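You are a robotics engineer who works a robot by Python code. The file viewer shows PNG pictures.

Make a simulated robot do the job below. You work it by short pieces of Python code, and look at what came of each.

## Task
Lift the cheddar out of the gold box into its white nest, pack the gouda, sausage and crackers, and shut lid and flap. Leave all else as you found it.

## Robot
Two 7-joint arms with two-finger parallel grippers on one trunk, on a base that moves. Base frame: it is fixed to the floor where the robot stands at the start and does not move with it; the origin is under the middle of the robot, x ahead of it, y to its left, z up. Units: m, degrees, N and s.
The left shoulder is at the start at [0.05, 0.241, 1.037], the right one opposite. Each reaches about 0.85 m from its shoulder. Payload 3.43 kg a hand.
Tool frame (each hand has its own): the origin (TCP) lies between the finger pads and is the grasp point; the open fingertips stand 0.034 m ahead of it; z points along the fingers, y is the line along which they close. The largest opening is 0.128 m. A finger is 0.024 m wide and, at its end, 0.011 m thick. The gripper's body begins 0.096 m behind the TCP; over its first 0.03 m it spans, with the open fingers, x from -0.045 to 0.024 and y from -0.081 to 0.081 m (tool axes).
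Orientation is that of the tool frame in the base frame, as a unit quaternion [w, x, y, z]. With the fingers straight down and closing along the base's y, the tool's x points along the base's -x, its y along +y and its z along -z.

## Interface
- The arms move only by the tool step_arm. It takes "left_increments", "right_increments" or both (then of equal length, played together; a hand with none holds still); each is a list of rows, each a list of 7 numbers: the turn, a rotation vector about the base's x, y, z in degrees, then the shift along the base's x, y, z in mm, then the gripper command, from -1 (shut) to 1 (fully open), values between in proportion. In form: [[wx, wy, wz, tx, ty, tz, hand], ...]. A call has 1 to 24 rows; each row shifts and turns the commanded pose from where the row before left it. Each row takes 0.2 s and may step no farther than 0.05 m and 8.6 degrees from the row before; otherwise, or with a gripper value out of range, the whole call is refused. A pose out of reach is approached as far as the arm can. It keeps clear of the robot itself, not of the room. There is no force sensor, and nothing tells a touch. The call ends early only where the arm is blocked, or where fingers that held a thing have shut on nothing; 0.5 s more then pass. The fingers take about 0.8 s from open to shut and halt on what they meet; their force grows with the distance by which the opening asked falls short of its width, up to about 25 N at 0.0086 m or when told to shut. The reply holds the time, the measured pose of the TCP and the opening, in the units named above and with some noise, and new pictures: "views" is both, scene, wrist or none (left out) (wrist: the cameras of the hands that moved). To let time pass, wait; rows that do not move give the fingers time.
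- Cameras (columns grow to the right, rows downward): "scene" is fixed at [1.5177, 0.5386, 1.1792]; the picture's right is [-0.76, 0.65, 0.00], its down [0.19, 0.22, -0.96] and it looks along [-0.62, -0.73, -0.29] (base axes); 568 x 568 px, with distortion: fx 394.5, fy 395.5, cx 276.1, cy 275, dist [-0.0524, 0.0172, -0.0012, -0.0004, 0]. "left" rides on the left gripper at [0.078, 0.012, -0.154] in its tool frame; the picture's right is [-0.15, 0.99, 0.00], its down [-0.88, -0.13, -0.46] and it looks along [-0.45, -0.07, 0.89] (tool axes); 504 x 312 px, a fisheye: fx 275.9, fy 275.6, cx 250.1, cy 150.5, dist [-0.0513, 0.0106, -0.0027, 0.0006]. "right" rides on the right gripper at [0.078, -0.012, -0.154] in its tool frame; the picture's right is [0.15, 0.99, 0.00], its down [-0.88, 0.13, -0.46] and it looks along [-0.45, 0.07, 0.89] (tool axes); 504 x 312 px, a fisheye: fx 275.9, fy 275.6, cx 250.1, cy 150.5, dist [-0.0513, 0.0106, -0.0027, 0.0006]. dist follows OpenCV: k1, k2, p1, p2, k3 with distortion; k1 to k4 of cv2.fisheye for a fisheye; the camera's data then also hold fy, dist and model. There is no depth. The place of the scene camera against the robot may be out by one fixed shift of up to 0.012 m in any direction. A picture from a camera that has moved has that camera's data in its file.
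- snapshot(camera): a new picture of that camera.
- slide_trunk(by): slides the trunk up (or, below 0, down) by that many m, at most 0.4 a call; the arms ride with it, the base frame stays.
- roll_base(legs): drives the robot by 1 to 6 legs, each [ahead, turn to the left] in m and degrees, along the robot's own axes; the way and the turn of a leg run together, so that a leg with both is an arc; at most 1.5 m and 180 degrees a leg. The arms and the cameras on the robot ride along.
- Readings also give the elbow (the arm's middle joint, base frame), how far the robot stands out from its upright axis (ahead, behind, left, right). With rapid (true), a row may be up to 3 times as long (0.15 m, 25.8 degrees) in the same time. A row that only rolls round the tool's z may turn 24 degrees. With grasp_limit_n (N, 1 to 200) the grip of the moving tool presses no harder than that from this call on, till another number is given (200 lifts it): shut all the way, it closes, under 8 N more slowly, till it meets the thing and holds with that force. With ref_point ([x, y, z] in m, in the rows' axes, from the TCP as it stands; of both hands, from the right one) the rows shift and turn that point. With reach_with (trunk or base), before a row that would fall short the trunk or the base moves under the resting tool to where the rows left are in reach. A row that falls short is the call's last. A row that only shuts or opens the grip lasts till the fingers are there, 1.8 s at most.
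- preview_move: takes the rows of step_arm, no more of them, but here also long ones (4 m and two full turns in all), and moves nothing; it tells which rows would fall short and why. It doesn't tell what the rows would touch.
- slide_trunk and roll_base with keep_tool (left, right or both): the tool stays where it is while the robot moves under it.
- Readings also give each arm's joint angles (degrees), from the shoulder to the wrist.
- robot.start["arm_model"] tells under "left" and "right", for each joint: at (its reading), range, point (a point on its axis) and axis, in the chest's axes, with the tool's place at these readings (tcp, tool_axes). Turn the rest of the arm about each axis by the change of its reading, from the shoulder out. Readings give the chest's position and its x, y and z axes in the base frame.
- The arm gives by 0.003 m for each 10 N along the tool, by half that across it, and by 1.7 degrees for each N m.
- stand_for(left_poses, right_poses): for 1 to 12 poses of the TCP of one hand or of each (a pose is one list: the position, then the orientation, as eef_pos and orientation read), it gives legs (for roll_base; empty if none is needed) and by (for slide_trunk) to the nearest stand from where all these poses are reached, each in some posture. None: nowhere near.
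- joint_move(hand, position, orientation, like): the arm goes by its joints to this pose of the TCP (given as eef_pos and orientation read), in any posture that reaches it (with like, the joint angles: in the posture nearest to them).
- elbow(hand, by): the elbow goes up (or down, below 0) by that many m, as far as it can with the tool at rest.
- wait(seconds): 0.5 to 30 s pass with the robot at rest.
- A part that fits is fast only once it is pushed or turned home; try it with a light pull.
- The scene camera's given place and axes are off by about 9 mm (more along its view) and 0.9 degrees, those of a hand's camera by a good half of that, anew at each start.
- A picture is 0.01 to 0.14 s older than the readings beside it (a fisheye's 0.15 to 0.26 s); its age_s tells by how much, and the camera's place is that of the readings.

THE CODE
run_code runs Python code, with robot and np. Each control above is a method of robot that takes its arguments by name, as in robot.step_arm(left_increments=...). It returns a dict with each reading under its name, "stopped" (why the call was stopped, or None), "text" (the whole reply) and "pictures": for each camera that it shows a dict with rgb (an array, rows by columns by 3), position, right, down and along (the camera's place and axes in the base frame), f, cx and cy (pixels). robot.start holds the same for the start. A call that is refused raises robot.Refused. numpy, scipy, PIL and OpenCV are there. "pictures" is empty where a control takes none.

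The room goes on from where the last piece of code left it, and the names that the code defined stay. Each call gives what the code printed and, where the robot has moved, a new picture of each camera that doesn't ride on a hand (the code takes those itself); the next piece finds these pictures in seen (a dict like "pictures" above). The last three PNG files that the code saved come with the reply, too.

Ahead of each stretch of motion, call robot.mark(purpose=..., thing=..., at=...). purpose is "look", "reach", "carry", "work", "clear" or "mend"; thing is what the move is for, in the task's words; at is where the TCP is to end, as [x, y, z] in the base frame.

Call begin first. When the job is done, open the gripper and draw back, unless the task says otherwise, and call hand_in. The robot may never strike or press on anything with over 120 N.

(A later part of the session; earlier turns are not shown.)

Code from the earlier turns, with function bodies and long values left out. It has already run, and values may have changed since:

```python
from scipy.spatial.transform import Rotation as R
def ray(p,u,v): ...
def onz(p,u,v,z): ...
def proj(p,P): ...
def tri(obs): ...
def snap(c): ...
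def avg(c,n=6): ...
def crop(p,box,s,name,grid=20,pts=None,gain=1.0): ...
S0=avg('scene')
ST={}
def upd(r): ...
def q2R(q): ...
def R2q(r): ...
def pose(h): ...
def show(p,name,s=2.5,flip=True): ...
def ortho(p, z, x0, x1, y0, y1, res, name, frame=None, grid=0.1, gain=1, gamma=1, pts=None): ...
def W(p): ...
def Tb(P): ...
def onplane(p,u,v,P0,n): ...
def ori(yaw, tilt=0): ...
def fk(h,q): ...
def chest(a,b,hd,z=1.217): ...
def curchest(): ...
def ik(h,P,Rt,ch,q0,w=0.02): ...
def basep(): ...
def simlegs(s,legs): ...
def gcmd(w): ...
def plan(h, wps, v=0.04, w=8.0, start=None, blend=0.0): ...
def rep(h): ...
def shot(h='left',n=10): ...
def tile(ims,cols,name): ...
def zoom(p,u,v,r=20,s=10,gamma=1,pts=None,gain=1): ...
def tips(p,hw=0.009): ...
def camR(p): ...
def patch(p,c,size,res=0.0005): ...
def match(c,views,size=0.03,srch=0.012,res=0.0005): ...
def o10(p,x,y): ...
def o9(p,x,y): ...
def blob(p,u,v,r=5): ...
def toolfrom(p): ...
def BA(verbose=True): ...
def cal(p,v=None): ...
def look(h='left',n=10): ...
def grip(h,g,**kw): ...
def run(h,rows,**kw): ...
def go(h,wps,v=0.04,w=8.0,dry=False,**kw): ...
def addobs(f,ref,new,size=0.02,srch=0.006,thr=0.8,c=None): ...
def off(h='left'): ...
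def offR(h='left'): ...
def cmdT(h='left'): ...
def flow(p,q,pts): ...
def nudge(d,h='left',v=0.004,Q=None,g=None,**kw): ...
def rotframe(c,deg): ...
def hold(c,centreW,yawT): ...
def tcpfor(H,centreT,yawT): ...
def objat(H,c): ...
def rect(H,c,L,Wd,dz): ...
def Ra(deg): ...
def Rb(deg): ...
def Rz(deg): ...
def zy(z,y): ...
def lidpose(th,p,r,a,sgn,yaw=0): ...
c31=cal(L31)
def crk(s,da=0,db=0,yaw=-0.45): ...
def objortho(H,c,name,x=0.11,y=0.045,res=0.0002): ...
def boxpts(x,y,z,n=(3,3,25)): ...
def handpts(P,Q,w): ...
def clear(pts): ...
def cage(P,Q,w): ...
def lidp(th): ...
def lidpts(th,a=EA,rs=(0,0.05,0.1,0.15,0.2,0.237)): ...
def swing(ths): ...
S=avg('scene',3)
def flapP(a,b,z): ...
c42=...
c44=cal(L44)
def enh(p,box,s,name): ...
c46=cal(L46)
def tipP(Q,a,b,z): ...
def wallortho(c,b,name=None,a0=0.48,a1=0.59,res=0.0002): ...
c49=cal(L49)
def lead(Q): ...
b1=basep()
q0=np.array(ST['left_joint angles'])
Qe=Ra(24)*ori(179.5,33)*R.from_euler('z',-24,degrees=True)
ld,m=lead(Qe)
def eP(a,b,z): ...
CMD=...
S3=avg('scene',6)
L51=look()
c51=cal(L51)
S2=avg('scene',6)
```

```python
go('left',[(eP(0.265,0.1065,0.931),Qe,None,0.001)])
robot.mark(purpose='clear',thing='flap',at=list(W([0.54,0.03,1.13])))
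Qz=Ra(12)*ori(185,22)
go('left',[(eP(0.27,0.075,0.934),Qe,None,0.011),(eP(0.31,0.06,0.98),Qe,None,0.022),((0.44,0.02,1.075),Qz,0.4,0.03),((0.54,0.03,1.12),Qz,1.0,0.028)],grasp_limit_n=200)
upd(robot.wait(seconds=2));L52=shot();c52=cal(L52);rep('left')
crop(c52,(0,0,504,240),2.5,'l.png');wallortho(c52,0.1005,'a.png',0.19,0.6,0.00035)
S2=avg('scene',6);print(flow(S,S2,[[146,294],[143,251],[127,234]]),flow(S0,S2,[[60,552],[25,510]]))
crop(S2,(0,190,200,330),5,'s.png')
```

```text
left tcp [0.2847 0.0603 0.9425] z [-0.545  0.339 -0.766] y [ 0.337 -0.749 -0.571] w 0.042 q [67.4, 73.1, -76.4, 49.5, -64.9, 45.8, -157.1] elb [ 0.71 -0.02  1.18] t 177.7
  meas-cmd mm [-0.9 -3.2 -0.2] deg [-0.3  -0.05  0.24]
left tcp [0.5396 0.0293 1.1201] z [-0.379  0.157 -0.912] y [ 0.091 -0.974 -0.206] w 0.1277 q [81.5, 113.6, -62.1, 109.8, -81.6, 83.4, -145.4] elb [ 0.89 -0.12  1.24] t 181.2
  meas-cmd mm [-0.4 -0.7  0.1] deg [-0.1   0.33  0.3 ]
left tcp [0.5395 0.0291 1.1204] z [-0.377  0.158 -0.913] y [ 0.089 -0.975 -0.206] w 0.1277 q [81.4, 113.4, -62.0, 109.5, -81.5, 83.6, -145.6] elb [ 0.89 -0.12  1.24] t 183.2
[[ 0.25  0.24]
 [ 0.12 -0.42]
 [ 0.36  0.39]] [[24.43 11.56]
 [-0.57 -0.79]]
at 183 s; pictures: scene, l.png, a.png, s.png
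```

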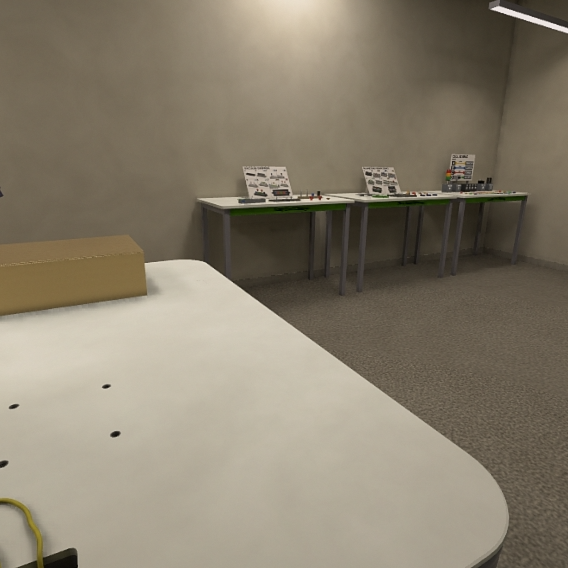

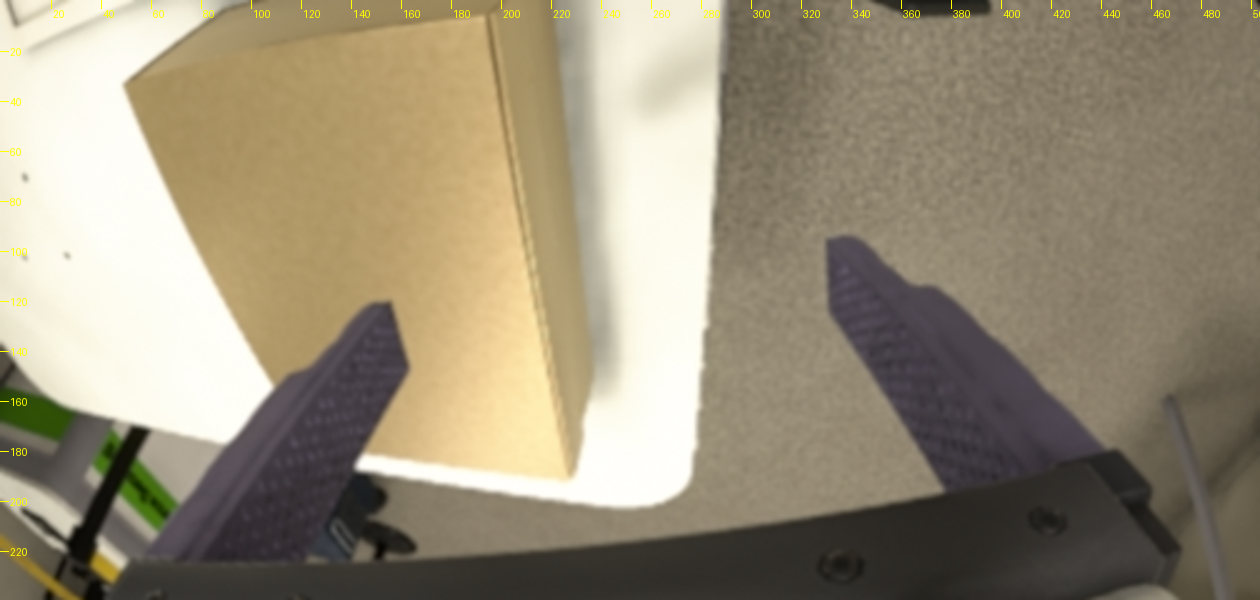

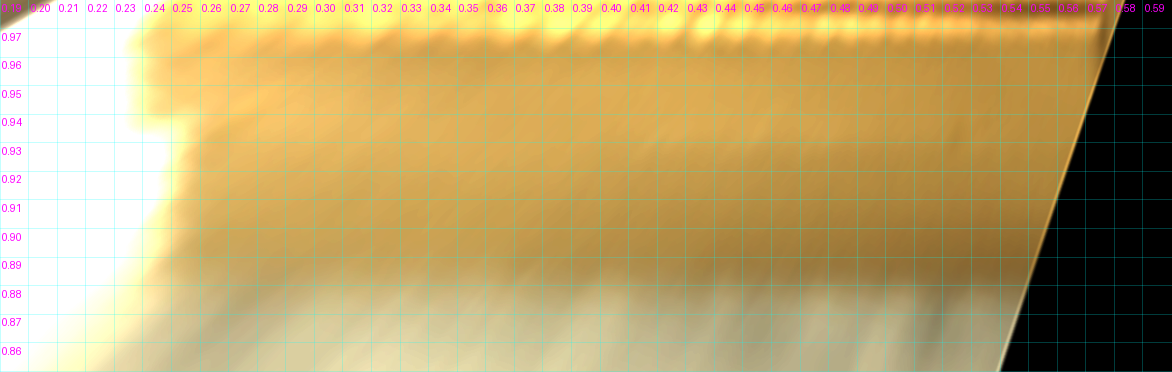

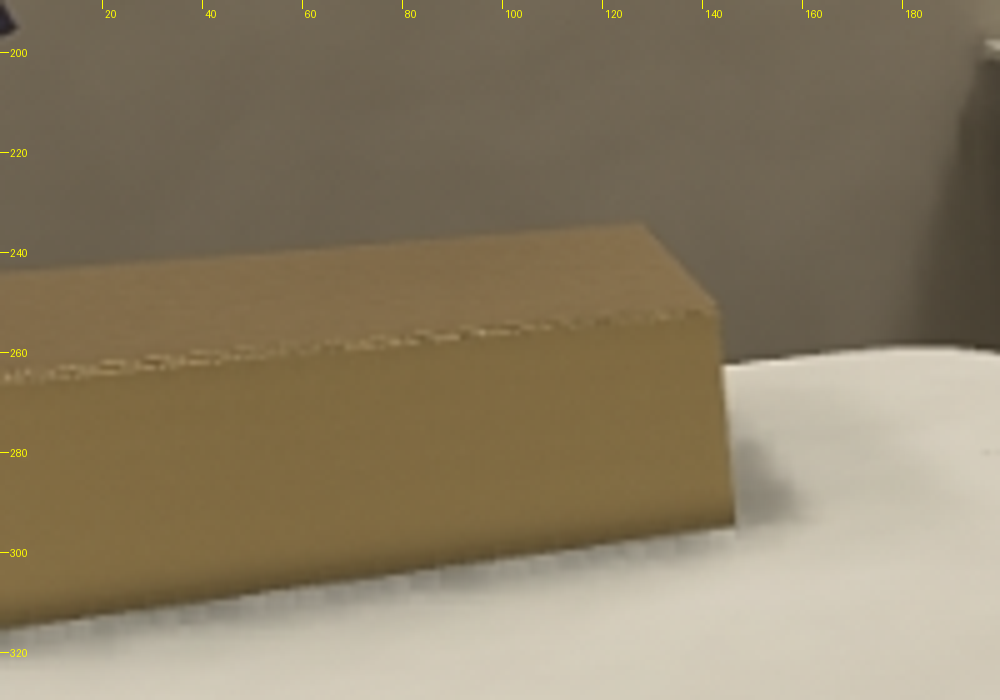

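```python
d=np.abs(S0['rgb'].astype(int)-S2['rgb'].astype(int)).max(2);print(d[490:568,0:90].max(),d[490:568,0:90].mean())
tile([zoom(S0,45,523,45,5),zoom(S2,45,523,45,5),ortho(c31,0.886,0.68,0.80,0.41,0.57,0.00036,None,frame=W,grid=0.02),ortho(c49,0.886,0.68,0.80,0.41,0.57,0.00036,None,frame=W,grid=0.02)],2,'a.png')
```

```text
21 8.692450142450143
at 183 s; pictures: a.png
```

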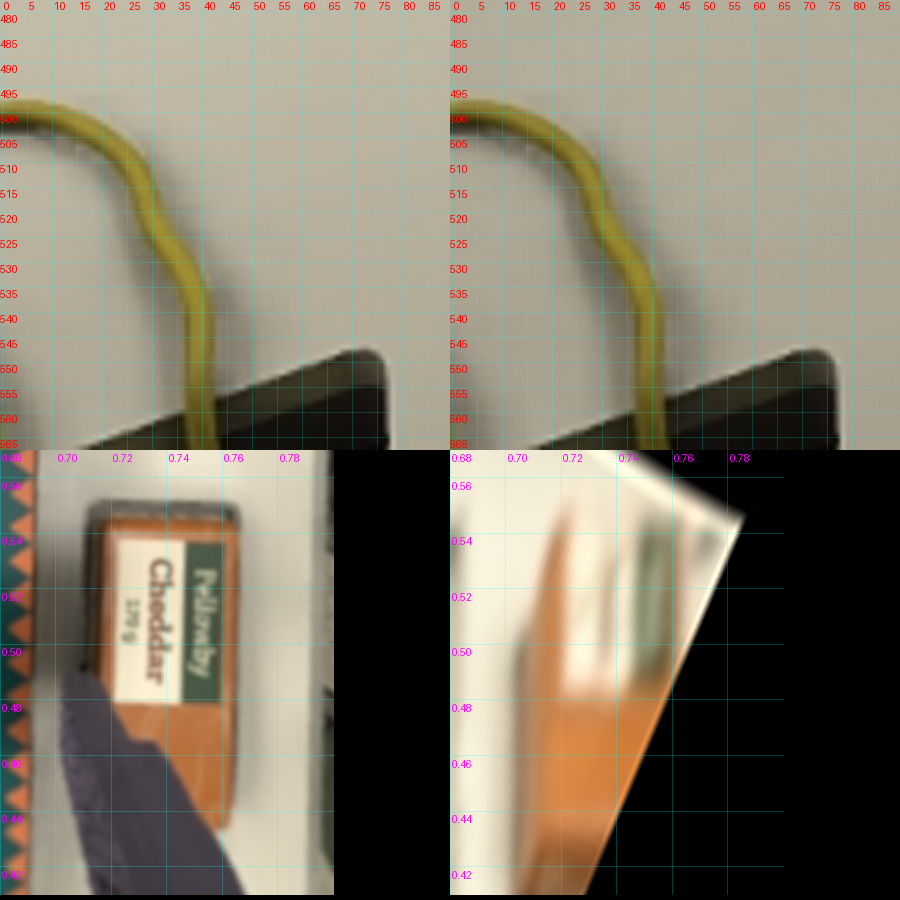

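Request:
hand_in()

```text
Handed in.
```

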